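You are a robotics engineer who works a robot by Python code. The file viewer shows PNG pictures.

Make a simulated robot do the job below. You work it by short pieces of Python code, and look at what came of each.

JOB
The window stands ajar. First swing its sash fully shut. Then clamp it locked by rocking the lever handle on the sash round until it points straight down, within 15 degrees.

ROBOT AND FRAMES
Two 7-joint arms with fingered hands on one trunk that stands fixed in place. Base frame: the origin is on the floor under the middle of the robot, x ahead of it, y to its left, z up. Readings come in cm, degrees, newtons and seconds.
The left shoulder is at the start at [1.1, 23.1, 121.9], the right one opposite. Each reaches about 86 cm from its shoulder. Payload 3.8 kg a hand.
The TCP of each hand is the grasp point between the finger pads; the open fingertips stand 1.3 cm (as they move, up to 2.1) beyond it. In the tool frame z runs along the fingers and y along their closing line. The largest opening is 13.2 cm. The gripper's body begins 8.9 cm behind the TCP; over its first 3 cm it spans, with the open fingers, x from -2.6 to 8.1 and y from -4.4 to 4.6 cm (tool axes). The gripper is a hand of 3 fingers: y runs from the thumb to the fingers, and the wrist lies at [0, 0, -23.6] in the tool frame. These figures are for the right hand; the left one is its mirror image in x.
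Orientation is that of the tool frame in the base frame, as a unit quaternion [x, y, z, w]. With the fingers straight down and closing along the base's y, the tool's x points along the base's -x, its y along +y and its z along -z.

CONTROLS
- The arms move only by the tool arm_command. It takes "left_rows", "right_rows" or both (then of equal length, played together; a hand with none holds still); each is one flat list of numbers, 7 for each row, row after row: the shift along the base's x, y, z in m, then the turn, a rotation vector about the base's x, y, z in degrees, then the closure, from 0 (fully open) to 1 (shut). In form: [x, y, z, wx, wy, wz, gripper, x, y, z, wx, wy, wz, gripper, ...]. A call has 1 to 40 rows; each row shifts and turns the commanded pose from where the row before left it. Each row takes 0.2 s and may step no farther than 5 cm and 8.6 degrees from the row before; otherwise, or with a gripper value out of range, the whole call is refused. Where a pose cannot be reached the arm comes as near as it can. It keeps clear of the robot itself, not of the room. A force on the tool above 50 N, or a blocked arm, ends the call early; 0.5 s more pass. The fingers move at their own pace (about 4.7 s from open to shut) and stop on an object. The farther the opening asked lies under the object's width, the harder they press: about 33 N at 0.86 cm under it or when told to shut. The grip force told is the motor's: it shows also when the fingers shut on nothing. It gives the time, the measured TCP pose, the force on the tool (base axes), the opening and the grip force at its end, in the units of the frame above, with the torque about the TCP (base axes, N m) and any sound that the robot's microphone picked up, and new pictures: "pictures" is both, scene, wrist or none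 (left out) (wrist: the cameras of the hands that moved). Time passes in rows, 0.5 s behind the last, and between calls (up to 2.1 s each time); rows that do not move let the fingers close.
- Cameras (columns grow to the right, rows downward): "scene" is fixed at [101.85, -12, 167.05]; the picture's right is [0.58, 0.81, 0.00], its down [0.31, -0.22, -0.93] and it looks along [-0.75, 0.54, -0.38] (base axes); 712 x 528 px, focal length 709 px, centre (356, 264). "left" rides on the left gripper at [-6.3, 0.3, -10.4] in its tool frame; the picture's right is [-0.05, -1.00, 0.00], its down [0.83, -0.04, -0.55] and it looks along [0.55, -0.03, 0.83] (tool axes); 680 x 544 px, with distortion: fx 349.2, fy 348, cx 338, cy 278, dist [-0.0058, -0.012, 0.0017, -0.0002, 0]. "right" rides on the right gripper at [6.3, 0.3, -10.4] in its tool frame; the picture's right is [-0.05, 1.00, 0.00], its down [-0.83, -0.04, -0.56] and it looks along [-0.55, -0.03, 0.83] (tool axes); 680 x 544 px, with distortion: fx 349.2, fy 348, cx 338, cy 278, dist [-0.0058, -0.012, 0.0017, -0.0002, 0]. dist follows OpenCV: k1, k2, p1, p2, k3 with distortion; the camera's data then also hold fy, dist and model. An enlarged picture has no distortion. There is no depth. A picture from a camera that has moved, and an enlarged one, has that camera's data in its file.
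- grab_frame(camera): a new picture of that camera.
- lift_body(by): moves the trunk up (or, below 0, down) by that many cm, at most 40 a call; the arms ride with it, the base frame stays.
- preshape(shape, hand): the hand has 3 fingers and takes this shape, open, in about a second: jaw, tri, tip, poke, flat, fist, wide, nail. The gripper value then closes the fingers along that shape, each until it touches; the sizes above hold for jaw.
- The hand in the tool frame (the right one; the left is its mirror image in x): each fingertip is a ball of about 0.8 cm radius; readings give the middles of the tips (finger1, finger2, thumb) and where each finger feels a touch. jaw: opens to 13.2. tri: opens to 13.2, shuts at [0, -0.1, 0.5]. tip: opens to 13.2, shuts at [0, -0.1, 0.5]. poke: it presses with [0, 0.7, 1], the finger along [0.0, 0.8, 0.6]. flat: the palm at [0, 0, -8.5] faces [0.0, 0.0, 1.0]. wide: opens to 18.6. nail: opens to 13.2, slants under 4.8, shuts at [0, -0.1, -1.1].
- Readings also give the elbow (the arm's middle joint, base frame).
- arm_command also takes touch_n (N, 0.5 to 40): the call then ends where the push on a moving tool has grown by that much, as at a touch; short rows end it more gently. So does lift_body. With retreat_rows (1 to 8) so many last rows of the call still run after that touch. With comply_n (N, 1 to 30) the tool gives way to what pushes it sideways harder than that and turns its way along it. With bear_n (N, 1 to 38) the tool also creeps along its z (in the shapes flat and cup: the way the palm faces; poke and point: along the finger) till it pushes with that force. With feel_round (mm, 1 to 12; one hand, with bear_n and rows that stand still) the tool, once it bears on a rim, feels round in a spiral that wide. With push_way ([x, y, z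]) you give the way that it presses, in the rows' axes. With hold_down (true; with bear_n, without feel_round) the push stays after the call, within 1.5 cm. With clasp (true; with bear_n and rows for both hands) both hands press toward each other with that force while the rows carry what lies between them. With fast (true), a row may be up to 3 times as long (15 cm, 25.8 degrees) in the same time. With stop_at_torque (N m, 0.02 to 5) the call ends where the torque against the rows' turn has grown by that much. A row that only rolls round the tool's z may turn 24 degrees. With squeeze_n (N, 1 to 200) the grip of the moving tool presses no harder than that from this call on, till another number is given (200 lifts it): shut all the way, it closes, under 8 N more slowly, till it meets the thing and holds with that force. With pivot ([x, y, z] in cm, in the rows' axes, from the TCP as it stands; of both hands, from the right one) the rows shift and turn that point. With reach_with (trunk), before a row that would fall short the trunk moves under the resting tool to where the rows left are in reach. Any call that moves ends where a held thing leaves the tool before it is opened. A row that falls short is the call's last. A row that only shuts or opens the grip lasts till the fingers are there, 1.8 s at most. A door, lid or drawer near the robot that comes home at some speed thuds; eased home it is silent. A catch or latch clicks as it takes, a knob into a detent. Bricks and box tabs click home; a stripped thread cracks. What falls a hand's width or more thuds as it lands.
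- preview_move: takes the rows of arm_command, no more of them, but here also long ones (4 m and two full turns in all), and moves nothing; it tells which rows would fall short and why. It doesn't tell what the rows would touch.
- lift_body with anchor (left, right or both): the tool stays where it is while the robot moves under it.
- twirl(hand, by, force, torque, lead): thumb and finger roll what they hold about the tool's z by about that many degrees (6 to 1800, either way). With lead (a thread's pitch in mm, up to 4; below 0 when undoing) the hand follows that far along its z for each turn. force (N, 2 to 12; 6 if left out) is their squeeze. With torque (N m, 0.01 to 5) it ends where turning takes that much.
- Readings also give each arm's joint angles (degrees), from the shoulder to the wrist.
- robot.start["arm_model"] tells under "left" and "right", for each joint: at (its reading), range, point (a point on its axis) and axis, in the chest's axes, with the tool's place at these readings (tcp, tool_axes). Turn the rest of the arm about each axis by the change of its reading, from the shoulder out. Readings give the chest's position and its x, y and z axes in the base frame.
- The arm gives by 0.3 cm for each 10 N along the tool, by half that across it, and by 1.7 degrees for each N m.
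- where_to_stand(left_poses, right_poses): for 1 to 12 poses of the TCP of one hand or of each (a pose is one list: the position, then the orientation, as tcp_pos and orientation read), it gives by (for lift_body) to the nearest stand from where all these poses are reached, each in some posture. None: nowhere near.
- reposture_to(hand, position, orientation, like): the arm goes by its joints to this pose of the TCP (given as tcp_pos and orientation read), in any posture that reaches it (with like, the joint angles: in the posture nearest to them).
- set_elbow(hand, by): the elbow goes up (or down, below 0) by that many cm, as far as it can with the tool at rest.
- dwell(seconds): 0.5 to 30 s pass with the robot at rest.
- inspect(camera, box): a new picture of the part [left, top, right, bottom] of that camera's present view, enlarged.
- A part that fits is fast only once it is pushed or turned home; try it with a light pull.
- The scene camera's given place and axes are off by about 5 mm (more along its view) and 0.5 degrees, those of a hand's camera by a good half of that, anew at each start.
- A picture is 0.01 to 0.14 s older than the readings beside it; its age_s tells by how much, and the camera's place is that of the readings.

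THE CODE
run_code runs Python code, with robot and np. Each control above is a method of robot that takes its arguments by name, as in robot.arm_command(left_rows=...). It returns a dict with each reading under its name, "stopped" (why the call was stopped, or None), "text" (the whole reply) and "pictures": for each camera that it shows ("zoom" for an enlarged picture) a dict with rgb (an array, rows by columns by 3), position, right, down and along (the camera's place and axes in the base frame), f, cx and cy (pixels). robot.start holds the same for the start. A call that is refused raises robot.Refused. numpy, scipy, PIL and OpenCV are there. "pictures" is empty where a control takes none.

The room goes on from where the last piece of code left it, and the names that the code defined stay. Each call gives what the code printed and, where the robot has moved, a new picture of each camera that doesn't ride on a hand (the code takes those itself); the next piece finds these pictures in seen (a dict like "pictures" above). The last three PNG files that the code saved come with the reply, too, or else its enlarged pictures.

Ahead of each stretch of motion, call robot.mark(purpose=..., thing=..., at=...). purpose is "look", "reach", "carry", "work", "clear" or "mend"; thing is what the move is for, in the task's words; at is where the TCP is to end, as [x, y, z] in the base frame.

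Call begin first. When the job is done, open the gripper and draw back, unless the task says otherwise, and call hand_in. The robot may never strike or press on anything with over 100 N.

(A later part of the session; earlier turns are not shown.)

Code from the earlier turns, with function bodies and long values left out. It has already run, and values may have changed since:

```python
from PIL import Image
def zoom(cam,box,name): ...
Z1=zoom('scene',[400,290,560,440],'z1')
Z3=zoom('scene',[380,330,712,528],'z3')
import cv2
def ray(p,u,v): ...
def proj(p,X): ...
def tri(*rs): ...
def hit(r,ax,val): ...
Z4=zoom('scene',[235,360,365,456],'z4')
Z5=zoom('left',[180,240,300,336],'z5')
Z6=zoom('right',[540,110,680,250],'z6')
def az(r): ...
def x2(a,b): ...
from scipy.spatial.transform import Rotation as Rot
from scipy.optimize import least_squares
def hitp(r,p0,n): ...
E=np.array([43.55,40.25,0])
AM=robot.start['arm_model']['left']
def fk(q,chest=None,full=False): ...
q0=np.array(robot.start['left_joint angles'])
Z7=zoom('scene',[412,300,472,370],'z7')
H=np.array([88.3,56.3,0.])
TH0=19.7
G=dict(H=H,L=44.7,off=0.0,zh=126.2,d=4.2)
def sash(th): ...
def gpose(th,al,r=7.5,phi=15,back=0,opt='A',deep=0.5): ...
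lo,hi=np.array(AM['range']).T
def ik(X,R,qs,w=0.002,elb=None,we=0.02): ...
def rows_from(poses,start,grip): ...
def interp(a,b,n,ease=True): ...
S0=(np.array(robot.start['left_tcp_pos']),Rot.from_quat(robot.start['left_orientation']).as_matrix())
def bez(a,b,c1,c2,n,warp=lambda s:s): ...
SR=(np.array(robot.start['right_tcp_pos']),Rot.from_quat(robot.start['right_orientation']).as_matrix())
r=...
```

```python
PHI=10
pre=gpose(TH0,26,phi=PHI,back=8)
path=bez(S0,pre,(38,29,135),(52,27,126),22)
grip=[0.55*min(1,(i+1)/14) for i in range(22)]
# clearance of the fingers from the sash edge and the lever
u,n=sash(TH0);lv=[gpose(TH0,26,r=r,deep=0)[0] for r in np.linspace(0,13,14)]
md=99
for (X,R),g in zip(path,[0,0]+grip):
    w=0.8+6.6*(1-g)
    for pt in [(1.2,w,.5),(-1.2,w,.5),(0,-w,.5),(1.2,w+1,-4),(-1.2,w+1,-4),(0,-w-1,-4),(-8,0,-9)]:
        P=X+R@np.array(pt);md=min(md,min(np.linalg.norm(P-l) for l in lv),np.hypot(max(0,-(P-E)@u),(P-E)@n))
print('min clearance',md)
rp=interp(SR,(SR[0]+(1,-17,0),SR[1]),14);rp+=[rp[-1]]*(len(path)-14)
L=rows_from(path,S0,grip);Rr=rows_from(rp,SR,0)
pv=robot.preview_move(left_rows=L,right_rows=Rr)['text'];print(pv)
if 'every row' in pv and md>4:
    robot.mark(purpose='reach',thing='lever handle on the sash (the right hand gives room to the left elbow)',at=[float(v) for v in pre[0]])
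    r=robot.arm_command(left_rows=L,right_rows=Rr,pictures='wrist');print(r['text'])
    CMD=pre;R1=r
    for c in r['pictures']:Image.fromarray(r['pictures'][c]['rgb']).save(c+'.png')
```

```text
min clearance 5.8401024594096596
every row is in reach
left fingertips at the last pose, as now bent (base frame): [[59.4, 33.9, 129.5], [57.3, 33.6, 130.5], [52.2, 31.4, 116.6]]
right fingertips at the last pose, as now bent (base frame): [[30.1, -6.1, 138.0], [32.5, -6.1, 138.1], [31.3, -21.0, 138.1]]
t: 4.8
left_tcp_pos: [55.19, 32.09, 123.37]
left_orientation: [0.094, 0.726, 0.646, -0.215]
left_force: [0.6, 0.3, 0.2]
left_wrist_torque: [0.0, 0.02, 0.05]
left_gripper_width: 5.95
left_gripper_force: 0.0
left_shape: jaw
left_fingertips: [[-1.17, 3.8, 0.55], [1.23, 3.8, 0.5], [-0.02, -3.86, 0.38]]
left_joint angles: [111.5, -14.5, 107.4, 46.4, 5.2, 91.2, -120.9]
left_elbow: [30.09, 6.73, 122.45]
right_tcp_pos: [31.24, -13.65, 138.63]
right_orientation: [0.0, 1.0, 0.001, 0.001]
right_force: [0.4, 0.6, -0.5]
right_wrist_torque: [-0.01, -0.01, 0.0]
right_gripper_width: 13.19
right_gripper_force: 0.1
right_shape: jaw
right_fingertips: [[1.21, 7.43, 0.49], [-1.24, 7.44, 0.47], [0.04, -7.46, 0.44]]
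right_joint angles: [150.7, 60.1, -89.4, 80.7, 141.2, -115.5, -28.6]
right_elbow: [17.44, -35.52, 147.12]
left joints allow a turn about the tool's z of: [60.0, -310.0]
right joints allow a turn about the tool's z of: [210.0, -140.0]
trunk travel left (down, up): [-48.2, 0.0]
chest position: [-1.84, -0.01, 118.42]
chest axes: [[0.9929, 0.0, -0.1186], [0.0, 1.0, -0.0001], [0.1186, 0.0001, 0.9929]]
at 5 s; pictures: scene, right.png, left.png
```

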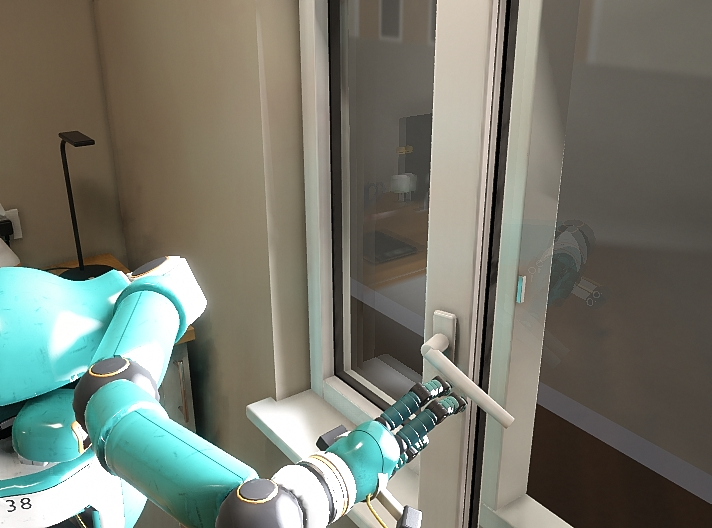

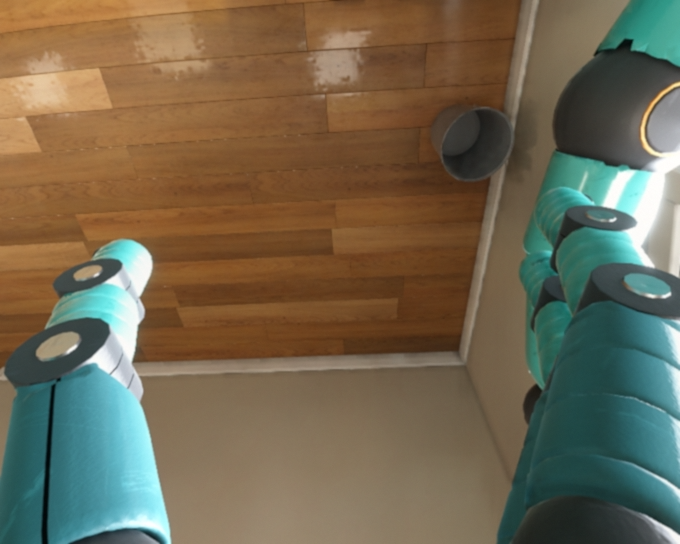

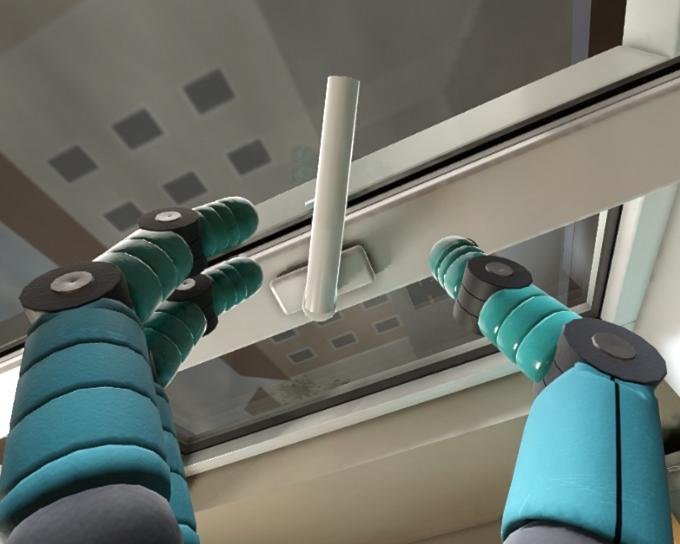

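```python
P1=R1['pictures']['left']
Z8=zoom('left',[255,230,395,342],'z8')
Z9=zoom('left',[280,55,400,151],'z9')
for r_ in (0,7.5,12.3):
    X=gpose(TH0,26,r=r_,deep=0)[0];print(r_,X,proj(P1,X),proj(Z8,X),proj(Z9,X))
```

```text
z8 (545, 680, 3) {'position': array([ 62.85,  22.84, 121.78]), 'right': array([-0.37, -0.14, -0.92]), 'down': array([-0.65, -0.67,  0.36]), 'along': array([-0.66,  0.73,  0.15]), 'f': 1693.0, 'cx': 402.9, 'cy': 234.0, 'age_s': 0.018}
z9 (545, 680, 3) {'position': array([ 62.85,  22.84, 121.78]), 'right': array([-0.37, -0.14, -0.92]), 'down': array([-0.65, -0.67,  0.36]), 'along': array([-0.66,  0.73,  0.15]), 'f': 1944.2, 'cx': 328.5, 'cy': 1256.5, 'age_s': 0.018}
0 [ 47.63  37.28 126.2 ] [330.13 309.22] [364.73 385.82] [ 284.67 1430.85]
7.5 [ 53.98  39.55 122.91] [335.94 184.45] [ 392.95 -221.96] [317.07 732.89]
12.3 [ 58.04  41.   120.81] [340.77  81.1 ] [ 416.52 -729.76] [344.14 149.75]
at 5 s; pictures: z8.png, z9.png
```

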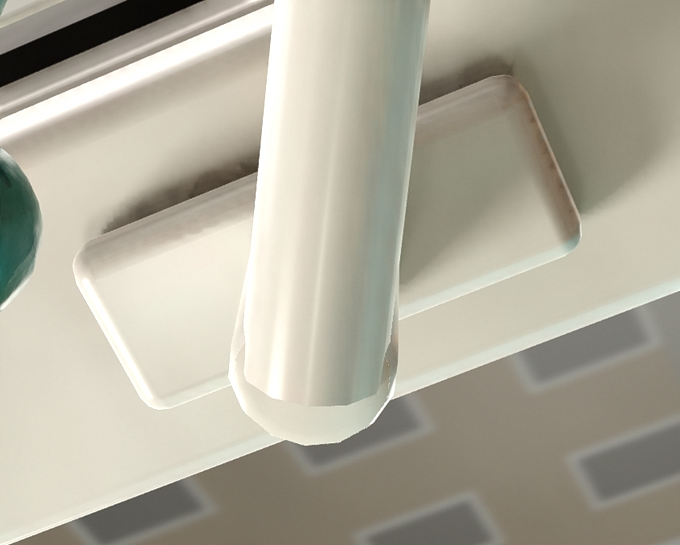

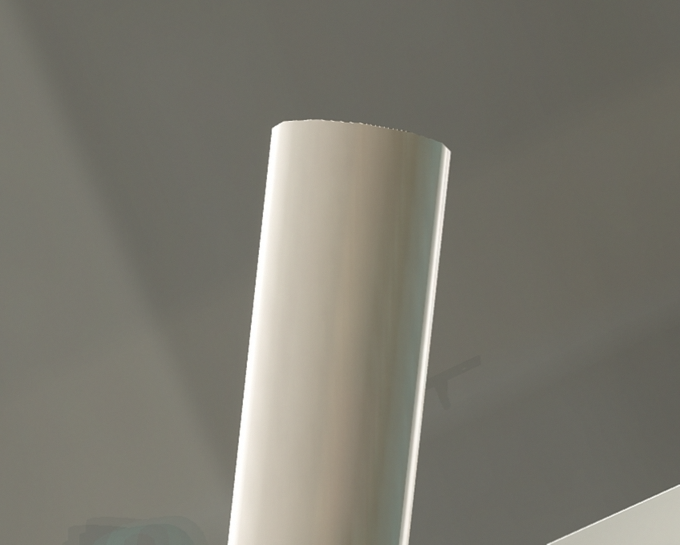

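```python
N,e1=tri(ray(Z7,243,385),ray(Z8,313,378));print('neck end',N,e1)
T,e2=tri(ray(Z1,464,471),ray(Z9,361,140));print('tip',T,e2)
print('plate TL',tri(ray(Z7,300,100),ray(Z8,158,403)),'TR',tri(ray(Z7,440,140),ray(Z8,82,280)))
d=T-N;print(d,np.linalg.norm(d),np.degrees(np.arctan2(d[1],d[0])),np.degrees(np.arcsin(-d[2]/np.linalg.norm(d))))
print('dia',180/Z9['f']*((T-Z9['position'])@Z9['along']))
print('edge',x2(az(ray(Z1,147,520)),az(ray(Z8,680,290))),x2(az(ray(Z1,147,520)),az(ray(Z8,10,541))))
print('mullion corner',tri(ray(Z3,248,490),ray(Z6,558,187)), 'outer',tri(ray(Z3,313,453),ray(P1,624,45)))
def pose(r):return np.array(r['left_tcp_pos']),Rot.from_quat(r['left_orientation']).as_matrix()
Z10=zoom('scene',[380,330,530,441],'z10')
X,R=pose(R1);im=Z10['rgb'].copy()
for f in R1['left_fingertips']:
    P=X+R@np.array(f);uv=proj(Z10,P);print(uv)
    cv2.circle(im,tuple(int(round(v)) for v in uv),int(0.8*Z10['f']/((P-Z10['position'])@Z10['along'])),(255,0,0),1)
Image.fromarray(im).save('z10.png')
```

```text
neck end [ 48.16  36.96 126.65] [0.19, 0.19]
tip [ 58.08  40.71 120.7 ] [0.05, 0.05]
plate TL (array([ 45.97,  39.82, 129.82]), [0.14, 0.14]) TR (array([ 48.24,  40.53, 129.85]), [0.03, 0.03])
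[ 9.92  3.76 -5.96] 12.168161256167034 20.7488671246596 29.309096732593716
dia 1.4902394424968652
edge [54.12 30.91] [54.78 30.31]
mullion corner (array([42.09, 58.8 , 88.64]), [0.7, 0.7]) outer (array([41.91, 65.73, 87.4 ]), [0.29, 0.29])
z10 (528, 712, 3) {'position': array([101.85, -12.  , 167.05]), 'right': array([0.58, 0.81, 0.  ]), 'down': array([ 0.31, -0.22, -0.93]), 'along': array([-0.75,  0.54, -0.38]), 'f': 3365.4, 'cx': -113.9, 'cy': -312.7, 'age_s': 0.067}
[395.   341.31]
[317.52 262.87]
[207.74 514.76]
at 5 s; pictures: z10.png
```

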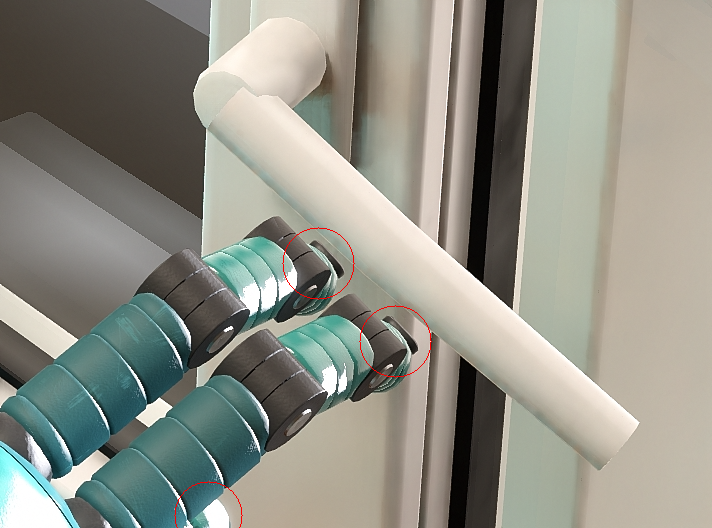

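```python
def cray(p,u,v,k=1.0):
    s=p['f']/3365.4*k
    return ray(p,u+14*s,v-15*s)
for k in (0,0.5,1):
    N,e1=tri(cray(Z7,243,385,k),ray(Z8,313,378));T,e2=tri(cray(Z1,464,471,k),ray(Z9,361,140))
    print(k,'neck end',N,e1,'tip',T,e2)
    print('  plate TL',tri(cray(Z7,300,100,k),ray(Z8,158,403)),'TR',tri(cray(Z7,440,140,k),ray(Z8,82,280)))
    d=T-N;print('  ',d,np.linalg.norm(d),np.degrees(np.arctan2(d[1],d[0])),np.degrees(np.arcsin(-d[2]/np.linalg.norm(d))),'dia',180/Z9['f']*((T-Z9['position'])@Z9['along']))
    print('  mullion',tri(cray(Z3,248,490,k),ray(Z6,558,187)),tri(cray(Z3,313,453,k),ray(P1,624,45)),'frame corner',tri(cray(Z4,416,158,k),ray(Z5,222,256)))
# lever axis from the two silhouette planes
def plane(r1,r2):
    n=np.cross(r1[1],r2[1]);return n/np.linalg.norm(n)
Z11=zoom('left',[270,60,400,330],'z11')
Z12=zoom('left',[540,0,680,130],'z12')
```

```text
0 neck end [ 48.16  36.96 126.65] [0.19, 0.19] tip [ 58.08  40.71 120.7 ] [0.05, 0.05]
  plate TL (array([ 45.97,  39.82, 129.82]), [0.14, 0.14]) TR (array([ 48.24,  40.53, 129.85]), [0.03, 0.03])
   [ 9.92  3.76 -5.96] 12.168161256167034 20.7488671246596 29.309096732593716 dia 1.4902394424968652
  mullion (array([42.09, 58.8 , 88.64]), [0.7, 0.7]) (array([41.91, 65.73, 87.4 ]), [0.29, 0.29]) frame corner (array([-12.56,  58.18,  82.76]), [0.1, 0.1])
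0.5 neck end [ 48.    37.21 126.72] [0.11, 0.11] tip [ 57.97  41.09 120.68] [0.07, 0.07]
  plate TL (array([ 45.82,  40.08, 129.91]), [0.06, 0.06]) TR (array([ 48.11,  40.79, 129.95]), [0.04, 0.04])
   [ 9.97  3.87 -6.04] 12.279332832085768 21.235427765517255 29.44890540887988 dia 1.5218559748563243
  mullion (array([42.11, 58.99, 88.69]), [0.53, 0.53]) (array([41.3 , 66.9 , 86.58]), [0.41, 0.41]) frame corner (array([-11.86,  57.97,  83.61]), [0.04, 0.04])
1 neck end [ 47.85  37.47 126.78] [0.04, 0.04] tip [ 57.86  41.46 120.67] [0.08, 0.08]
  plate TL (array([ 45.68,  40.33, 130.  ]), [0.01, 0.01]) TR (array([ 47.98,  41.05, 130.04]), [0.11, 0.11])
   [10.01  3.99 -6.12] 12.391652624864323 21.725761952958432 29.58679726504457 dia 1.5537044120608892
  mullion (array([42.12, 59.17, 88.74]), [0.36, 0.36]) (array([40.69, 68.08, 85.76]), [0.53, 0.53]) frame corner (array([-11.15,  57.75,  84.46]), [0.19, 0.19])
z11 (545, 680, 3) {'position': array([ 62.85,  22.84, 121.78]), 'right': array([-0.37, -0.14, -0.92]), 'down': array([-0.65, -0.67,  0.36]), 'along': array([-0.66,  0.73,  0.15]), 'f': 698.0, 'cx': 345.9, 'cy': 440.9, 'age_s': 0.018}
z12 (545, 680, 3) {'position': array([ 62.85,  22.84, 121.78]), 'right': array([-0.37, -0.14, -0.92]), 'down': array([-0.65, -0.67,  0.36]), 'along': array([-0.66,  0.73,  0.15]), 'f': 1310.8, 'cx': -704.6, 'cy': 1108.4, 'age_s': 0.018}
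at 5 s; pictures: z11.png, z12.png
```

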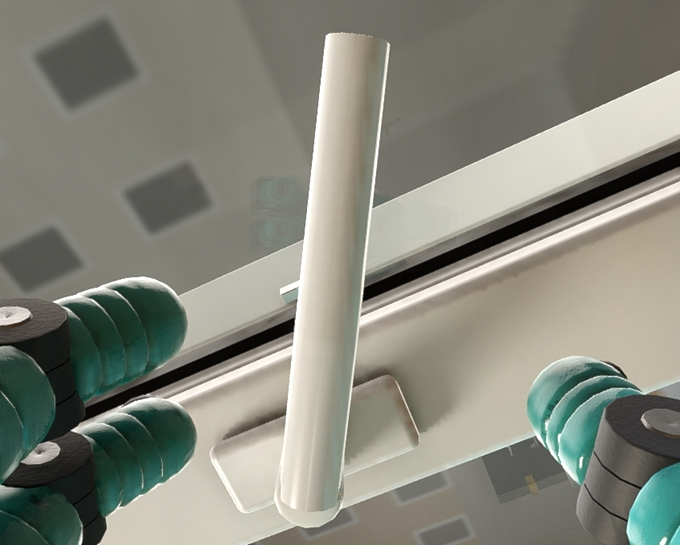

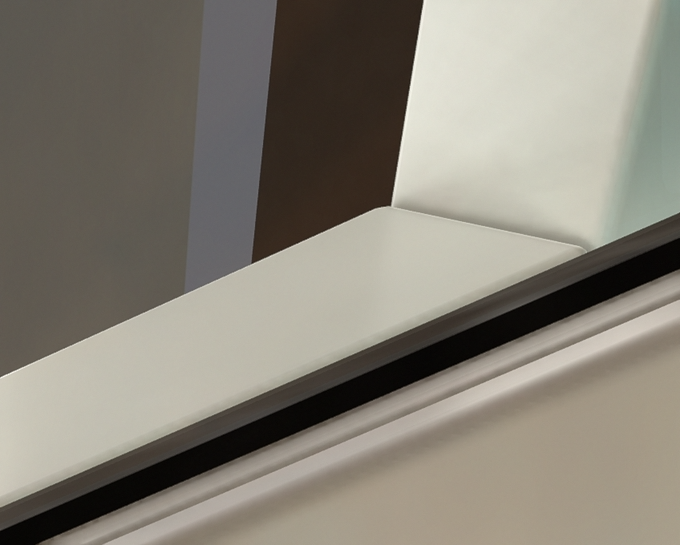

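```python
X,R=pose(R1)
def tool_hit(p,u,v,x,X,R):
    o,d=ray(p,u,v);return hit((R.T@(o-X),R.T@d),0,x)
for nm,u_,v_,x_ in [('f j2',168,217,-2.2),('f j1',70,283,-2.3),('t j2',499,269,-1.0),('t j1',612,346,-1.1),('f tip',238,218,-1.2),('t tip',451,258,0)]:
    print(nm,tool_hit(P1,u_,v_,x_,X,R))
for nm,u_,v_,x_ in [('f j2',88,219,-2.2),('f j1',45,289,-2.3),('t j2',590,274,-1.0),('t j1',616,346,-1.1)]:
    print(nm,tool_hit(P0left,u_,v_,x_,*S0))
```

```text
f j2 [-2.2   4.71 -1.79]
f j1 [-2.3   5.18 -5.08]
t j2 [-1.   -4.63 -1.71]
t j1 [-1.1  -5.87 -4.92]
f tip [-1.2   3.51  0.54]
t tip [ 0.   -4.06  0.59]
f j2 [-2.2   6.75 -1.91]
f j1 [-2.3   5.6  -5.15]
t j2 [-1.   -7.46 -1.68]
t j1 [-1.1  -6.06 -4.86]
at 5 s; pictures: none, as the robot has not moved
```

```python
N=np.array([47.9,37.37,126.76]);TH0=20.7;AL0=29.5;RG=8.5;PHI=7;DEEP=-0.05
u,n=sash(TH0)
G.update(L=43.0,d=4.5,zh=N[2]);Hh=N-4.5*n+43*u;Hh[2]=0;G['H']=Hh;print(G)
gp=lambda th,al,back=0:gpose(th,al,r=RG,phi=PHI,back=back,deep=DEEP)
print(gpose(TH0,AL0,r=12.35,deep=0)[0],gp(TH0,AL0)[0],gp(0,AL0)[0],gp(0,90)[0])
g0=gp(TH0,AL0)
path=interp(CMD,g0,8)
full=path+[gp(t,AL0) for t in (14,7,0,-1.5)]+[gp(-1,a) for a in (45,60,75,90,97)]+[gp(0,90,12)]
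pv=robot.preview_move(left_rows=rows_from(full,CMD,0.6))['text'];print(pv)
if 'every row' in pv:
    robot.mark(purpose='reach',thing='lever handle on the sash',at=[float(v) for v in g0[0]])
    r=robot.arm_command(left_rows=rows_from(path+[g0],CMD,list(np.linspace(0.57,0.73,8))+[1.0]),pictures='wrist');print(r['text'])
    CMD=g0;R2=r
    Image.fromarray(r['pictures']['left']['rgb']).save('left.png')
    Z13=zoom('scene',[380,300,560,460],'z13')
```

```text
{'H': array([86.53, 56.78,  0.  ]), 'L': 43.0, 'off': 0.0, 'zh': np.float64(126.76), 'd': 4.5}
[ 57.95  41.17 120.68] [ 54.83  39.94 122.58] [ 50.93  52.23 122.58] [ 43.53  52.23 118.27]
left hand would fall short: row 18 (row 18: joint 2, 3 at its end (1 is at the shoulder); short by 0.5 cm and 0.0 degrees; another posture of the arm reaches the last pose; with reach_with the robot looks for a place from which the rows are in reach)
left fingertips at the last pose, as now bent (base frame): [[47.3, 40.6, 118.4], [47.3, 40.9, 120.8], [39.6, 40.6, 119.6]]
at 5 s; pictures: scene
```

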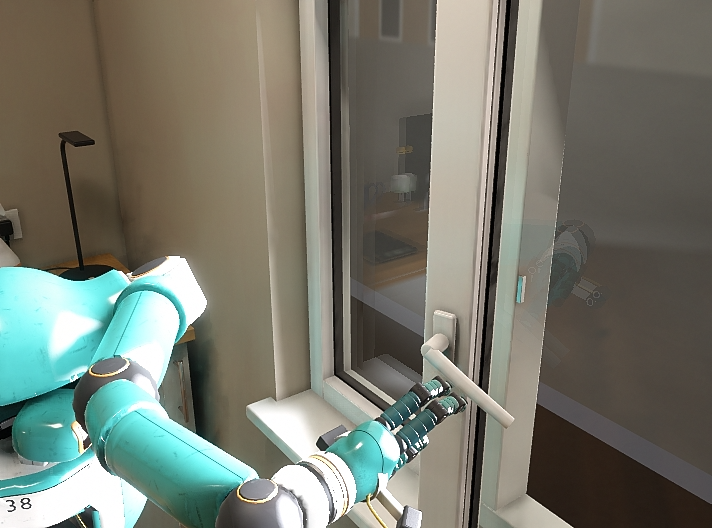

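```python
for PHI in (7,10):
  for dv in [(0,0,0),(-1.5,0,0),(0,-2,0),(0,2,0)]:
    sh=lambda p,e=(0,0,0):(p[0]+dv+np.array(e),p[1])
    full=interp(CMD,gp(TH0,AL0),8)+[gp(t,AL0) for t in (14,7)]+[sh(gp(0,a)) for a in (AL0,45,60,75,90,97,90)]+[sh(gp(0,90,3)),sh(gp(0,90,11),(4,0,0))]
    print(PHI,dv,robot.preview_move(left_rows=rows_from(full,CMD,0.6))['text'].split('\n')[0])
```

```text
7 (0, 0, 0) every row is in reach
7 (-1.5, 0, 0) every row is in reach
7 (0, -2, 0) every row is in reach
7 (0, 2, 0) every row is in reach
10 (0, 0, 0) every row is in reach
10 (-1.5, 0, 0) every row is in reach
10 (0, -2, 0) every row is in reach
10 (0, 2, 0) every row is in reach
at 5 s; pictures: scene
```

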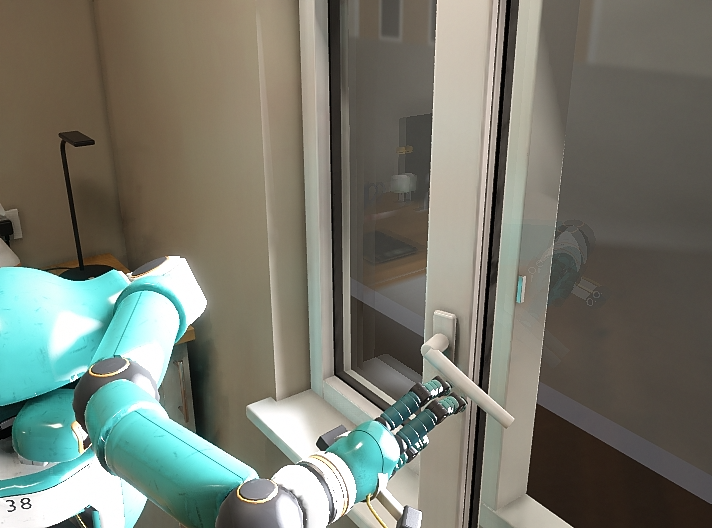

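```python
PHI=7
g0=gp(TH0,AL0);path=interp(CMD,g0,8)
robot.mark(purpose='reach',thing='lever handle on the sash',at=[float(v) for v in g0[0]])
r=robot.arm_command(left_rows=rows_from(path+[g0],CMD,list(np.linspace(0.57,0.73,8))+[1.0]),pictures='wrist')
def show(r):print('\n'.join(l for l in r['text'].split('\n') if not l.startswith('right')))
show(r)
CMD=g0;R2=r
Image.fromarray(r['pictures']['left']['rgb']).save('left.png')
Z13=zoom('scene',[380,300,560,460],'z13')
```

```text
t: 8.9
left_tcp_pos: [54.77, 39.81, 122.43]
left_orientation: [0.092, 0.721, 0.637, -0.256]
left_force: [1.0, 0.2, -0.1]
left_wrist_torque: [0.0, -0.01, 0.0]
left_gripper_width: 0.0
left_gripper_force: 0.0
left_shape: jaw
left_fingertips: [[-1.17, 0.71, 0.43], [1.15, 0.68, 0.43], [-0.05, 0.13, 0.05]]
left_joint angles: [107.9, -8.6, 106.5, 49.0, 4.4, 85.7, -123.5]
left_elbow: [32.09, 9.88, 121.76]
left joints allow a turn about the tool's z of: [60.0, -320.0]
trunk travel left (down, up): [-48.2, -0.1]
chest position: [-1.87, 0.1, 118.37]
chest axes: [[0.993, -0.0001, -0.118], [0.0, 1.0, -0.0005], [0.118, 0.0005, 0.993]]
stopped in row 9 (left hand): the held thing left the tool; the commanded pose is now the measured one
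z13 (528, 712, 3) {'position': array([101.85, -12.  , 167.05]), 'right': array([0.58, 0.81, 0.  ]), 'down': array([ 0.31, -0.22, -0.93]), 'along': array([-0.75,  0.54, -0.38]), 'f': 2339.7, 'cx': -20.2, 'cy': -118.8, 'age_s': 0.102}
at 9 s; pictures: scene, left.png, z13.png
```

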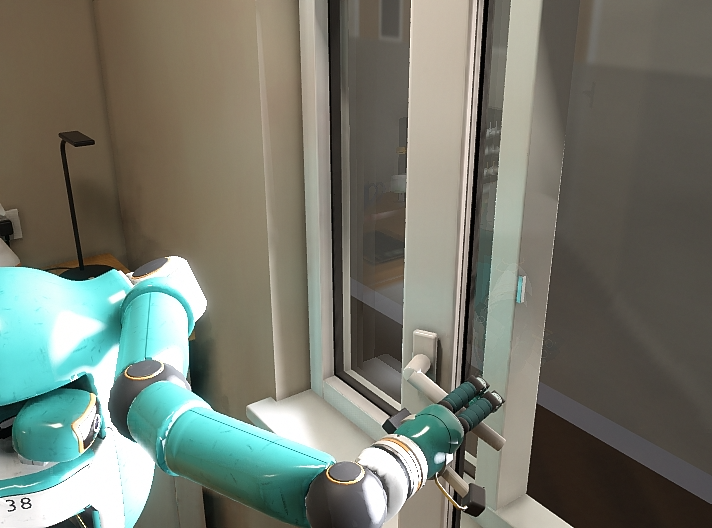

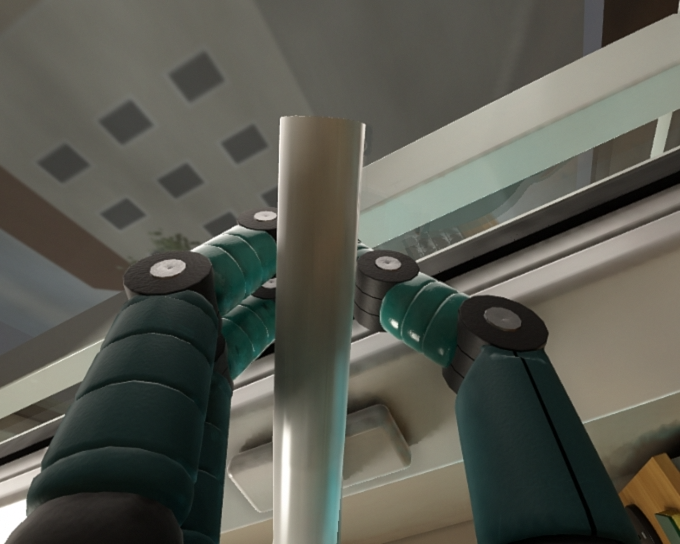

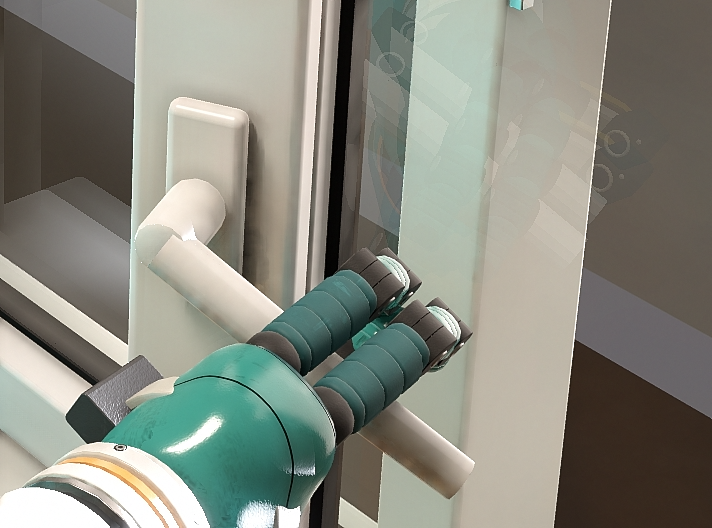

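```python
r=robot.grab_frame(camera='left');P2=r['pictures']['left'];print(r['text'])
X,R=pose(R2)
for nm,u_,v_,x_ in [('f j2',265,216,-2.2),('f j1',168,268,-2.3),('t j2',388,263,-1.0),('t j1',502,318,-1.1)]:
    print(nm,tool_hit(P2,u_,v_,x_,X,R))
Z14=zoom('left',[240,90,400,218],'z14')
Z15=zoom('left',[215,380,425,544],'z15')
Z16=zoom('scene',[392,320,452,390],'z16')
```

```text
taken
f j2 [-2.2   2.32 -1.1 ]
f j1 [-2.3   3.79 -4.15]
t j2 [-1.   -1.3  -1.41]
t j1 [-1.1  -3.73 -3.9 ]
z14 (545, 680, 3) {'position': array([ 62.96,  31.17, 120.33]), 'right': array([-0.42, -0.16, -0.89]), 'down': array([-0.59, -0.71,  0.4 ]), 'along': array([-0.7 ,  0.69,  0.2 ]), 'f': 1468.3, 'cx': 416.0, 'cy': 798.7, 'age_s': 0.021}
z15 (545, 680, 3) {'position': array([ 62.96,  31.17, 120.33]), 'right': array([-0.42, -0.16, -0.89]), 'down': array([-0.59, -0.71,  0.4 ]), 'along': array([-0.7 ,  0.69,  0.2 ]), 'f': 1123.0, 'cx': 398.2, 'cy': -323.7, 'age_s': 0.021}
z16 (528, 712, 3) {'position': array([101.85, -12.  , 167.05]), 'right': array([0.58, 0.81, 0.  ]), 'down': array([ 0.31, -0.22, -0.93]), 'along': array([-0.75,  0.54, -0.38]), 'f': 5347.8, 'cx': -141.8, 'cy': -422.4, 'age_s': 0.102}
at 9 s; pictures: z14.png, z15.png, z16.png
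```

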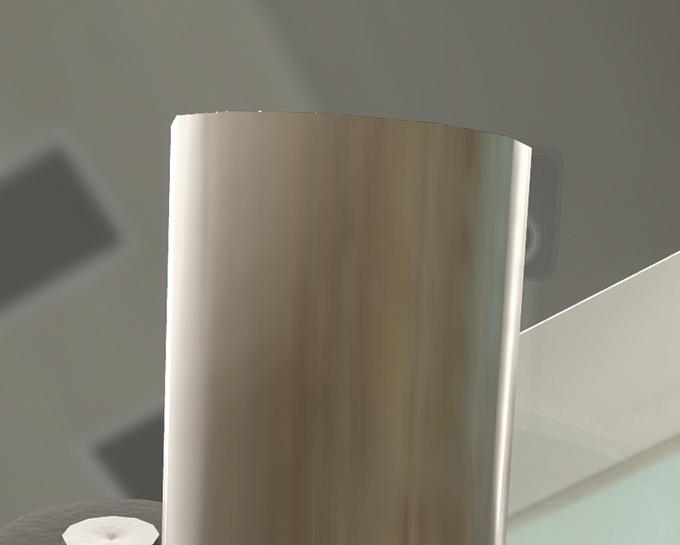

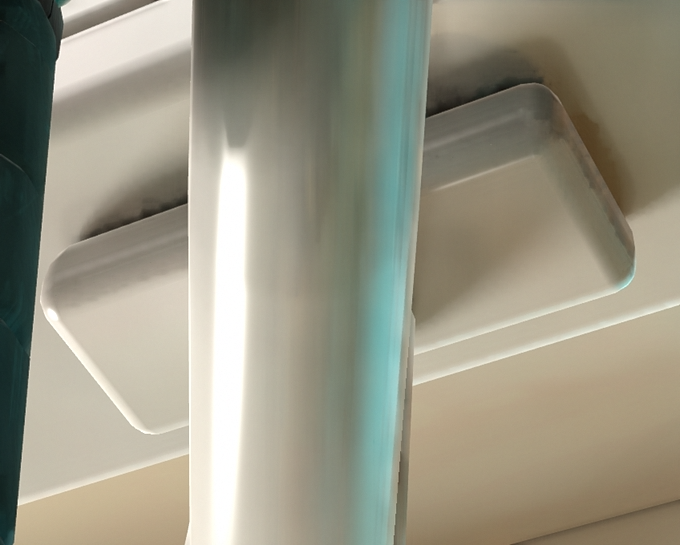

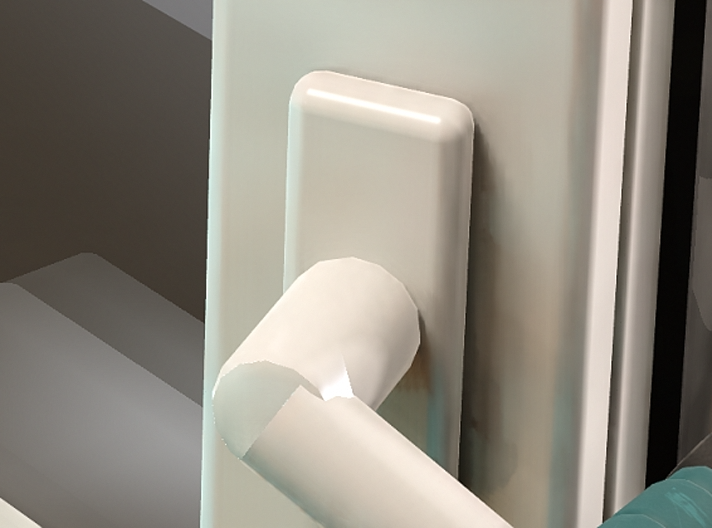

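```python
ez=np.array([0,0,1.])
def camfix(p,e):
    M=np.c_[p['right'],p['down'],p['along']];M2=M@Rot.from_rotvec(np.radians(e[3:])).as_matrix()
    q=dict(p);q['position']=p['position']+M@e[:3];q['right'],q['down'],q['along']=M2.T;return q
def model(x,k):
    Hx,Hy,L,d,zh,ln,dia,pd,pw,ph=x[:10];th,al=x[22+2*k:24+2*k]
    u,n=sash(th);l=np.cos(np.radians(al))*u-np.sin(np.radians(al))*ez
    Nn=np.array([Hx,Hy,zh])-L*u+d*n;B=Nn-pd*n
    return dict(N=Nn,T=Nn+ln*l,l=l,dia=dia,TL=B-pw*u+ph*ez,TR=B+pw*u+ph*ez,BL=B-pw*u-ph*ez,BR=B+pw*u-ph*ez,B=B)
OBS=[(0,'s',Z7,'N',243,385),(0,'h',Z8,'N',313,378),(0,'s',Z1,'T',464,471),(0,'h',Z9,'T',361,140),
     (0,'s',Z7,'TL',303,97),(0,'s',Z7,'TR',436,133),(0,'h',Z8,'TL',158,400),(0,'h',Z8,'TR',85,285),(0,'h',Z8,'BL',560,248),(0,'h',Z8,'BR',500,122),
     (1,'s',Z16,'N',262,410),(1,'s',Z13,'T',462,480),(1,'h',Z14,'T',351,137),(1,'s',Z16,'TL',302,97),(1,'s',Z16,'TR',445,128),
     (1,'h',Z15,'TL',146,426),(1,'h',Z15,'TR',53,317),(1,'h',Z15,'BL',607,283),(1,'h',Z15,'BR',535,156)]
SIL=[(0,Z9,271,135),(0,Z9,450,155),(0,Z9,228,540),(0,Z9,409,540),(0,Z8,273,5),(0,Z8,431,5),(0,Z8,251,230),(0,Z8,403,230),
     (1,Z14,171,128),(1,Z14,531,152),(1,Z14,162,540),(1,Z14,505,540),(1,Z15,192,5),(1,Z15,432,5),(1,Z15,189,300),(1,Z15,412,300)]
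X1,Rm1=pose(R1);FT=[(Z10,X1+Rm1@np.array(R1['left_fingertips'][0]),381,357),(Z10,X1+Rm1@np.array(R1['left_fingertips'][1]),304,278)]
def res(x,verbose=False):
    es,eh=x[10:16],x[16:22];out=[]
    for k,c,p,nm,u_,v_ in OBS:
        e=(proj(camfix(p,es if c=='s' else eh),model(x,k)[nm])-(u_,v_))
        if verbose:print(k,c,nm,e)
        out+=list(e/(3 if nm in 'NT' else 5))
    for k,p,u_,v_ in SIL:
        m=model(x,k);o,d=ray(camfix(p,eh),u_,v_);nn=np.cross(d,m['l']);nn/=np.linalg.norm(nn)
        e=abs((m['N']-o)@nn)-m['dia']/2;out.append(e/0.015)
        if verbose:print('sil',k,round(e,3))
    for p,P,u_,v_ in FT:out+=list((proj(camfix(p,es),P)-(u_,v_))/7)
    out+=list(es/[.4,.4,.7,.4,.4,.4])+list(eh/[.22,.22,.3,.25,.25,.25])
    out+=[(x[0]-87.5)/2.5,(x[1]-57)/1.5,(x[3]-4.5)/1.5]
    return np.array(out)
x0=np.r_[86.5,56.8,43,4.5,126.7,12.4,1.55,3.4,1.2,3.3,np.zeros(12),20.7,29.5,26.5,29.5]
s=least_squares(res,x0);XF=s.x;res(XF,True)
C=np.linalg.inv(s.jac.T@s.jac);print(XF,'\n',np.sqrt(np.diag(C)),s.cost)
X,R=pose(R2)
def lever_in_tool(x,k,X,R):
    m=model(x,k);o=R.T@(m['N']-X);l=R.T@m['l'];return o-l*o[0]/l[0],l,-o[0]/l[0]
for k in (0,1):
    print(k,model(XF,k)['N'],model(XF,k)['T'],lever_in_tool(XF,k,X,R))
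    print(np.std([lever_in_tool(xx,k,X,R)[0] for xx in np.random.multivariate_normal(XF,C*0.01,200)],0)*10)
```

```text
0 s N [3.5  2.07]
0 h N [-2.74 -0.22]
0 s T [-2.2   1.78]
0 h T [0.86 2.08]
0 s TL [-2.6  -1.68]
0 s TR [-12.49  -4.38]
0 h TL [2.22 4.9 ]
0 h TR [11.91 -2.1 ]
0 h BL [2.15 5.13]
0 h BR [ 7.76 -0.31]
1 s N [8.98 2.27]
1 s T [0.6  1.15]
1 h T [ 1.04 -0.92]
1 s TL [-4.43 -2.82]
1 s TR [-11.5   -4.53]
1 h TL [8.87 4.56]
1 h TR [19.24 -6.4 ]
1 h BL [10.04  6.71]
1 h BR [ 9.71 -3.83]
sil 0 -0.063
sil 0 -0.076
sil 0 -0.021
sil 0 -0.016
sil 0 0.039
sil 0 0.066
sil 0 0.053
sil 0 0.071
sil 1 -0.057
sil 1 -0.054
sil 1 -0.033
sil 1 -0.034
sil 1 0.021
sil 1 0.02
sil 1 0.032
sil 1 0.052
[ 85.99  56.22  42.18   3.02 126.92  12.11   1.67   3.62   1.05   3.17
   0.37  -0.03   0.42  -0.02  -0.14  -0.95  -0.2    0.25  -0.01   0.32
  -0.09  -0.45  22.94  29.49  30.62  29.32] 
 [1.52 0.86 1.71 0.34 0.14 0.08 0.02 0.07 0.02 0.03 0.32 0.31 0.55 0.24
 0.24 0.28 0.16 0.13 0.2  0.19 0.15 0.18 0.49 0.22 0.46 0.22] 125.6503555196514
0 [ 48.32  37.   126.92] [ 58.03  41.11 120.96] (array([ 0.  ,  0.45, -0.06]), array([-0.99, -0.  ,  0.15]), np.float64(8.316926091634857))
[0.   0.16 0.23]
1 [ 51.23  32.14 126.92] [ 60.32  37.52 120.99] (array([ 0.  ,  0.93, -4.92]), array([-0.96, -0.01,  0.27]), np.float64(6.935120059331703))
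[0.   0.16 0.21]
at 9 s; pictures: none, as the robot has not moved
```

```python
SIL2=[(k,'h',p,a,b) for k,p,a,b in SIL]+[(0,'h',Z11,303,245),(0,'h',Z11,369,245),(0,'h',Z11,293,345),(0,'h',Z11,357,345),(1,'h',P2,275,300),(1,'h',P2,354,300),
  (0,'s',Z10,285,103),(0,'s',Z10,212,130),(0,'s',Z10,410,222),(0,'s',Z10,355,266),(0,'s',Z10,637,422),(0,'s',Z10,598,468),(0,'s',Z10,520,319),(0,'s',Z10,470,362)]
def lev(x,k):
    m=model(x,k);u,n=sash(x[22+2*k]);rk,bw,d0,d1,d2=x[26:31]
    return m,[m['N'],m['N']+rk*m['l']+bw*n,m['T']],[d0,d1,d2]
def sil(x,k,o,d):
    m,P,D=lev(x,k)
    for j in (0,1):
        a=P[j+1]-P[j];t=np.linalg.lstsq(np.c_[a,-d],o-P[j],rcond=None)[0][0]
        if t<=1 or j==1:
            nn=np.cross(d,a);nn/=np.linalg.norm(nn)
            return abs((P[j]-o)@nn)-(D[j]+t*(D[j+1]-D[j]))/2
def res2(x,verbose=False):
    es,eh=x[10:16],x[16:22];out=[]
    for k,c,p,nm,u_,v_ in OBS:
        e=(proj(camfix(p,es if c=='s' else eh),model(x,k)[nm])-(u_,v_))
        if verbose:print(k,c,nm,e)
        out+=list(e/(3 if nm in ('N','T') else 14))
    ss=[sil(x,k,*ray(camfix(p,es if c=='s' else eh),u_,v_)) for k,c,p,u_,v_ in SIL2]
    if verbose:print(np.array(ss))
    out+=list(np.array(ss)/0.02)
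    for p,P,u_,v_ in FT:out+=list((proj(camfix(p,es),P)-(u_,v_))/7)
    out+=list(es/[.4,.4,.7,.4,.4,.4])+list(eh/[.2,.2,.3,.25,.25,.25])
    out+=[(x[0]-87.5)/2.5,(x[1]-57)/1.5,(x[3]-4.5)/0.5,(x[26]-5.5)/1]
    return np.array(out)
s=least_squares(res2,np.r_[XF,5.5,0.3,1.7,1.7,1.55]);XG=s.x;res2(XG,True)
C=np.linalg.inv(s.jac.T@s.jac);print(XG,'\n',np.sqrt(np.diag(C)),s.cost)
for k in (0,1):
    m,P,D=lev(XG,k);print(k,P,[R.T@(p-X) for p in P])
# fingertips in the hand camera, as a check of its mount
im=cv2.resize(P1['rgb'][170:330,180:520],None,fx=4,fy=4,interpolation=cv2.INTER_CUBIC)
for e,col in ((np.zeros(6),(255,0,0)),(XG[16:22],(255,255,0))):
    pc=camfix(P1,e)
    for f in R1['left_fingertips']:
        Pt=X1+Rm1@np.array(f);uv=(proj(pc,Pt)-(180,170))*4
        cv2.circle(im,tuple(int(round(v)) for v in uv),int(4*0.8*pc['f']/((Pt-pc['position'])@pc['along'])),col,1)
Image.fromarray(im).save('chk.png')
```

```text
0 s N [ 5.3  -6.41]
0 h N [-1.56  1.51]
0 s T [-2.74 -1.18]
0 h T [ 0.98 -1.17]
0 s TL [-2.45 -4.05]
0 s TR [-12.28  -6.49]
0 h TL [-0.51  0.72]
0 h TR [ 6.04 -5.95]
0 h BL [-1.47  0.49]
0 h BR [ 2.84 -5.5 ]
1 s N [ 5.12 -1.21]
1 s T [-0.73  1.53]
1 h T [0.12 0.36]
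1 s TL [-9.15  0.31]
1 s TR [-15.28  -1.05]
1 h TL [7.74 2.05]
1 h TR [12.99 -4.49]
1 h BL [8.28 4.41]
1 h BR [ 6.27 -2.8 ]
[ 0.02  0.01  0.01  0.02  0.02  0.02  0.04  0.03 -0.    0.01 -0.01 -0.
 -0.01 -0.02 -0.01 -0.02  0.02  0.03  0.    0.    0.01 -0.   -0.01 -0.03
 -0.02 -0.02 -0.02 -0.02 -0.02 -0.02]
Traceback (most recent call last):
  File "code19", line 27, in <module>
    C=np.linalg.inv(s.jac.T@s.jac);print(XG,'\n',np.sqrt(np.diag(C)),s.cost)
numpy.linalg.LinAlgError: Singular matrix
at 9 s; pictures: none, as the robot has not moved
```

```python
print(XG,s.cost,s.status)
C=np.linalg.pinv(s.jac.T@s.jac);print(np.sqrt(np.diag(C)))
for k in (0,1):
    m,P,D=lev(XG,k);print(k,P,[R.T@(p-X) for p in P])
im=cv2.resize(P1['rgb'][170:330,180:520],None,fx=4,fy=4,interpolation=cv2.INTER_CUBIC)
for e,col in ((np.zeros(6),(255,0,0)),(XG[16:22],(255,255,0))):
    pc=camfix(P1,e)
    for f in R1['left_fingertips']:
        Pt=X1+Rm1@np.array(f);uv=(proj(pc,Pt)-(180,170))*4
        cv2.circle(im,tuple(int(round(v)) for v in uv),int(4*0.8*pc['f']/((Pt-pc['position'])@pc['along'])),col,1)
Image.fromarray(im).save('chk.png')
```

```text
[  87.02   56.8    43.55    4.37  126.83   12.41 -176.89    3.53    1.1
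    3.23    0.19   -0.24   -0.97    0.21    0.03    0.2     0.06    0.05
    0.26    0.03   -0.13   -0.33   20.31   29.55   28.14   29.44    5.39
    0.25    1.77    1.74    1.48] 25.024328442650795 2
[1.55 0.86 1.74 0.36 0.14 0.09 0.   0.11 0.06 0.07 0.32 0.31 0.57 0.24
 0.24 0.3  0.16 0.12 0.19 0.19 0.16 0.21 0.58 0.24 0.56 0.24 0.42 0.03
 0.03 0.02 0.02]
0 [array([ 47.7 ,  37.59, 126.83]), array([ 52.19,  38.98, 124.17]), array([ 57.82,  41.34, 120.71])] [array([ 8.59,  0.21, -0.61]), array([ 3.21,  0.19, -0.25]), array([-3.73,  0.16,  0.81])]
1 [array([ 50.68,  32.42, 126.83]), array([ 54.94,  34.41, 124.18]), array([ 60.21,  37.51, 120.73])] [array([ 7.05,  0.69, -6.36]), array([ 1.75,  0.68, -5.36]), array([-5.02,  0.62, -3.49])]
at 9 s; pictures: chk.png
```

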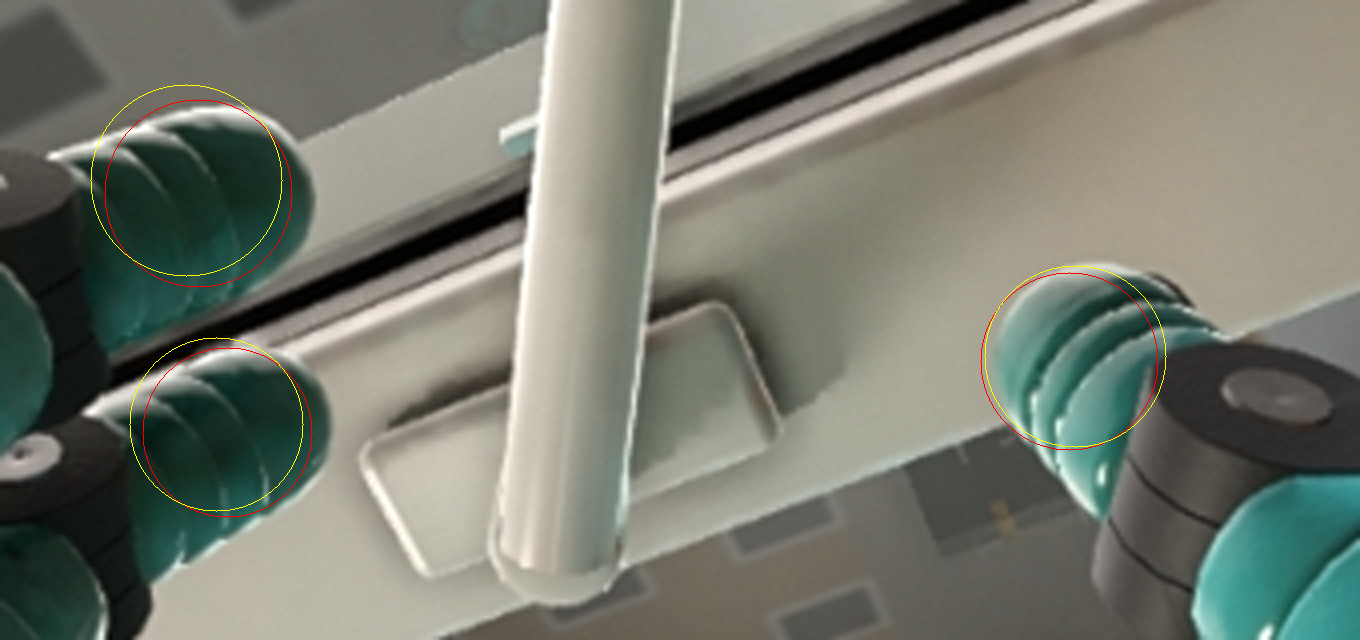

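```python
G.update(H=np.array([XG[0],XG[1],0]),L=XG[2]-0.07,d=XG[3]+0.16,zh=XG[4]+0.13);TH1=XG[24];AL0=29.5;RG=8.0
def hp(th,al,phi,zl):  # lever axis at tool z = zl
    return gpose(th,al,r=RG,phi=phi,deep=-zl)
CMD=pose(R2)
for ph0,ph1 in ((14,0),(16,0),(18,2)):
    out=hp(TH1,AL0,ph0,2.4)
    full=interp(CMD,out,8)+[hp(t,AL0,ph1+(ph0-ph1)*max(0,t)/TH1,1.7) for t in (21,14,7,0,-1.5)]+[hp(0,a,ph1,1.7) for a in (45,60,75,90,97,90)]
    e=hp(0,90,ph1,10);full+=[hp(0,90,ph1,4),(e[0]+(5,0,0),e[1])]
    print(ph0,ph1,out[0],CMD[1].T@(out[0]-CMD[0]),np.degrees(Rot.from_matrix(out[1]@CMD[1].T).as_rotvec()),robot.preview_move(left_rows=rows_from(full,CMD,0.9))['text'].split('\n')[0])
```

```text
14 0 [ 57.61  33.3  123.31] [-0.74  0.95 -7.05] [-3.34 -1.33  1.31] left hand would fall short: row 7, 8 (row 7: the arm is stretched; short by 0.8 cm and 0.0 degrees; another posture of the arm reaches the last pose; with reach_with the robot looks for a place from which the rows are in reach)
16 0 [ 57.54  33.29 123.35] [-0.65  0.95 -7.05] [-4.24 -1.73 -0.44] left hand would fall short: row 8 (row 8: the arm is stretched; short by 0.3 cm and 0.0 degrees; another posture of the arm reaches the last pose; with reach_with the robot looks for a place from which the rows are in reach)
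18 2 [ 57.47  33.28 123.39] [-0.57  0.95 -7.05] [-5.13 -2.13 -2.18] every row is in reach
at 9 s; pictures: scene
```

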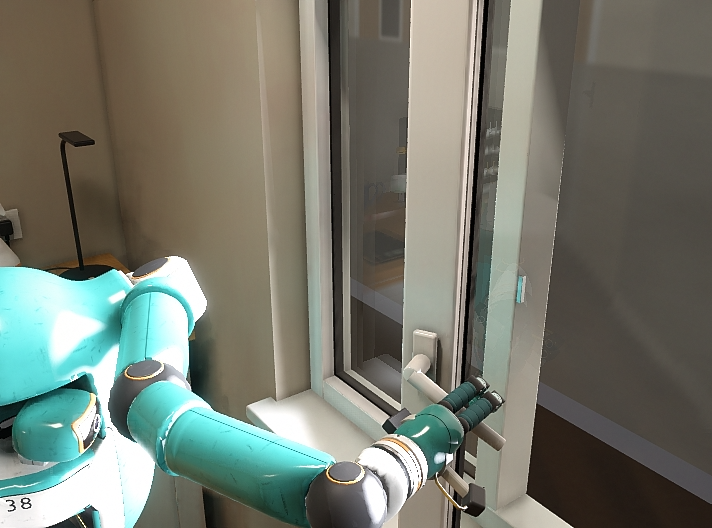

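```python
PH0,PH1=18,1
out=hp(TH1,AL0,PH0,2.4)
rv=Rot.from_matrix(out[1]@CMD[1].T).as_rotvec()
ss=[0.02,0.05,0.09,0.14,0.2,0.28,0.4,0.56,0.74,0.9,1.0]
dt=CMD[1].T@(out[0]-CMD[0])
path=[(CMD[0]+CMD[1]@(dt*np.array([s_,min(1,(i+1)/6),s_])),Rot.from_rotvec(rv*s_).as_matrix()@CMD[1]) for i,s_ in enumerate(ss)]
GN=1-0.5/13.2
robot.mark(purpose='mend',thing='lever handle, which slid inside the fingers',at=[float(v) for v in out[0]])
r=robot.arm_command(left_rows=rows_from(path+[out],CMD,[0.73]*len(path)+[GN]),pictures='wrist');show(r)
CMD=out if not r['stopped'] else pose(r);R3=r
Image.fromarray(r['pictures']['left']['rgb']).save('left.png')
Z17=zoom('scene',[380,300,560,460],'z17')
```

```text
t: 13.6
left_tcp_pos: [57.6, 33.09, 123.39]
left_orientation: [0.106, 0.75, 0.612, -0.226]
left_force: [-0.2, 1.1, -0.2]
left_wrist_torque: [-0.01, -0.02, -0.01]
left_gripper_width: 0.43
left_gripper_force: 0.1
left_shape: jaw
left_fingertips: [[-1.18, 0.98, 0.64], [1.26, 1.0, 0.49], [0.05, -1.29, 0.4]]
left_joint angles: [109.3, -1.9, 107.0, 24.0, 8.0, 102.9, -122.8]
left_elbow: [32.96, 13.07, 123.74]
left joints allow a turn about the tool's z of: [50.0, -300.0]
trunk travel left (down, up): [-48.2, -0.1]
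chest position: [-1.86, -0.02, 118.39]
chest axes: [[0.993, 0.0, -0.1183], [0.0, 1.0, 0.0], [0.1183, 0.0, 0.993]]
z17 (528, 712, 3) {'position': array([101.85, -12.  , 167.05]), 'right': array([0.58, 0.81, 0.  ]), 'down': array([ 0.31, -0.22, -0.93]), 'along': array([-0.75,  0.54, -0.38]), 'f': 2339.7, 'cx': -20.2, 'cy': -118.8, 'age_s': 0.103}
at 14 s; pictures: scene, left.png, z17.png
```

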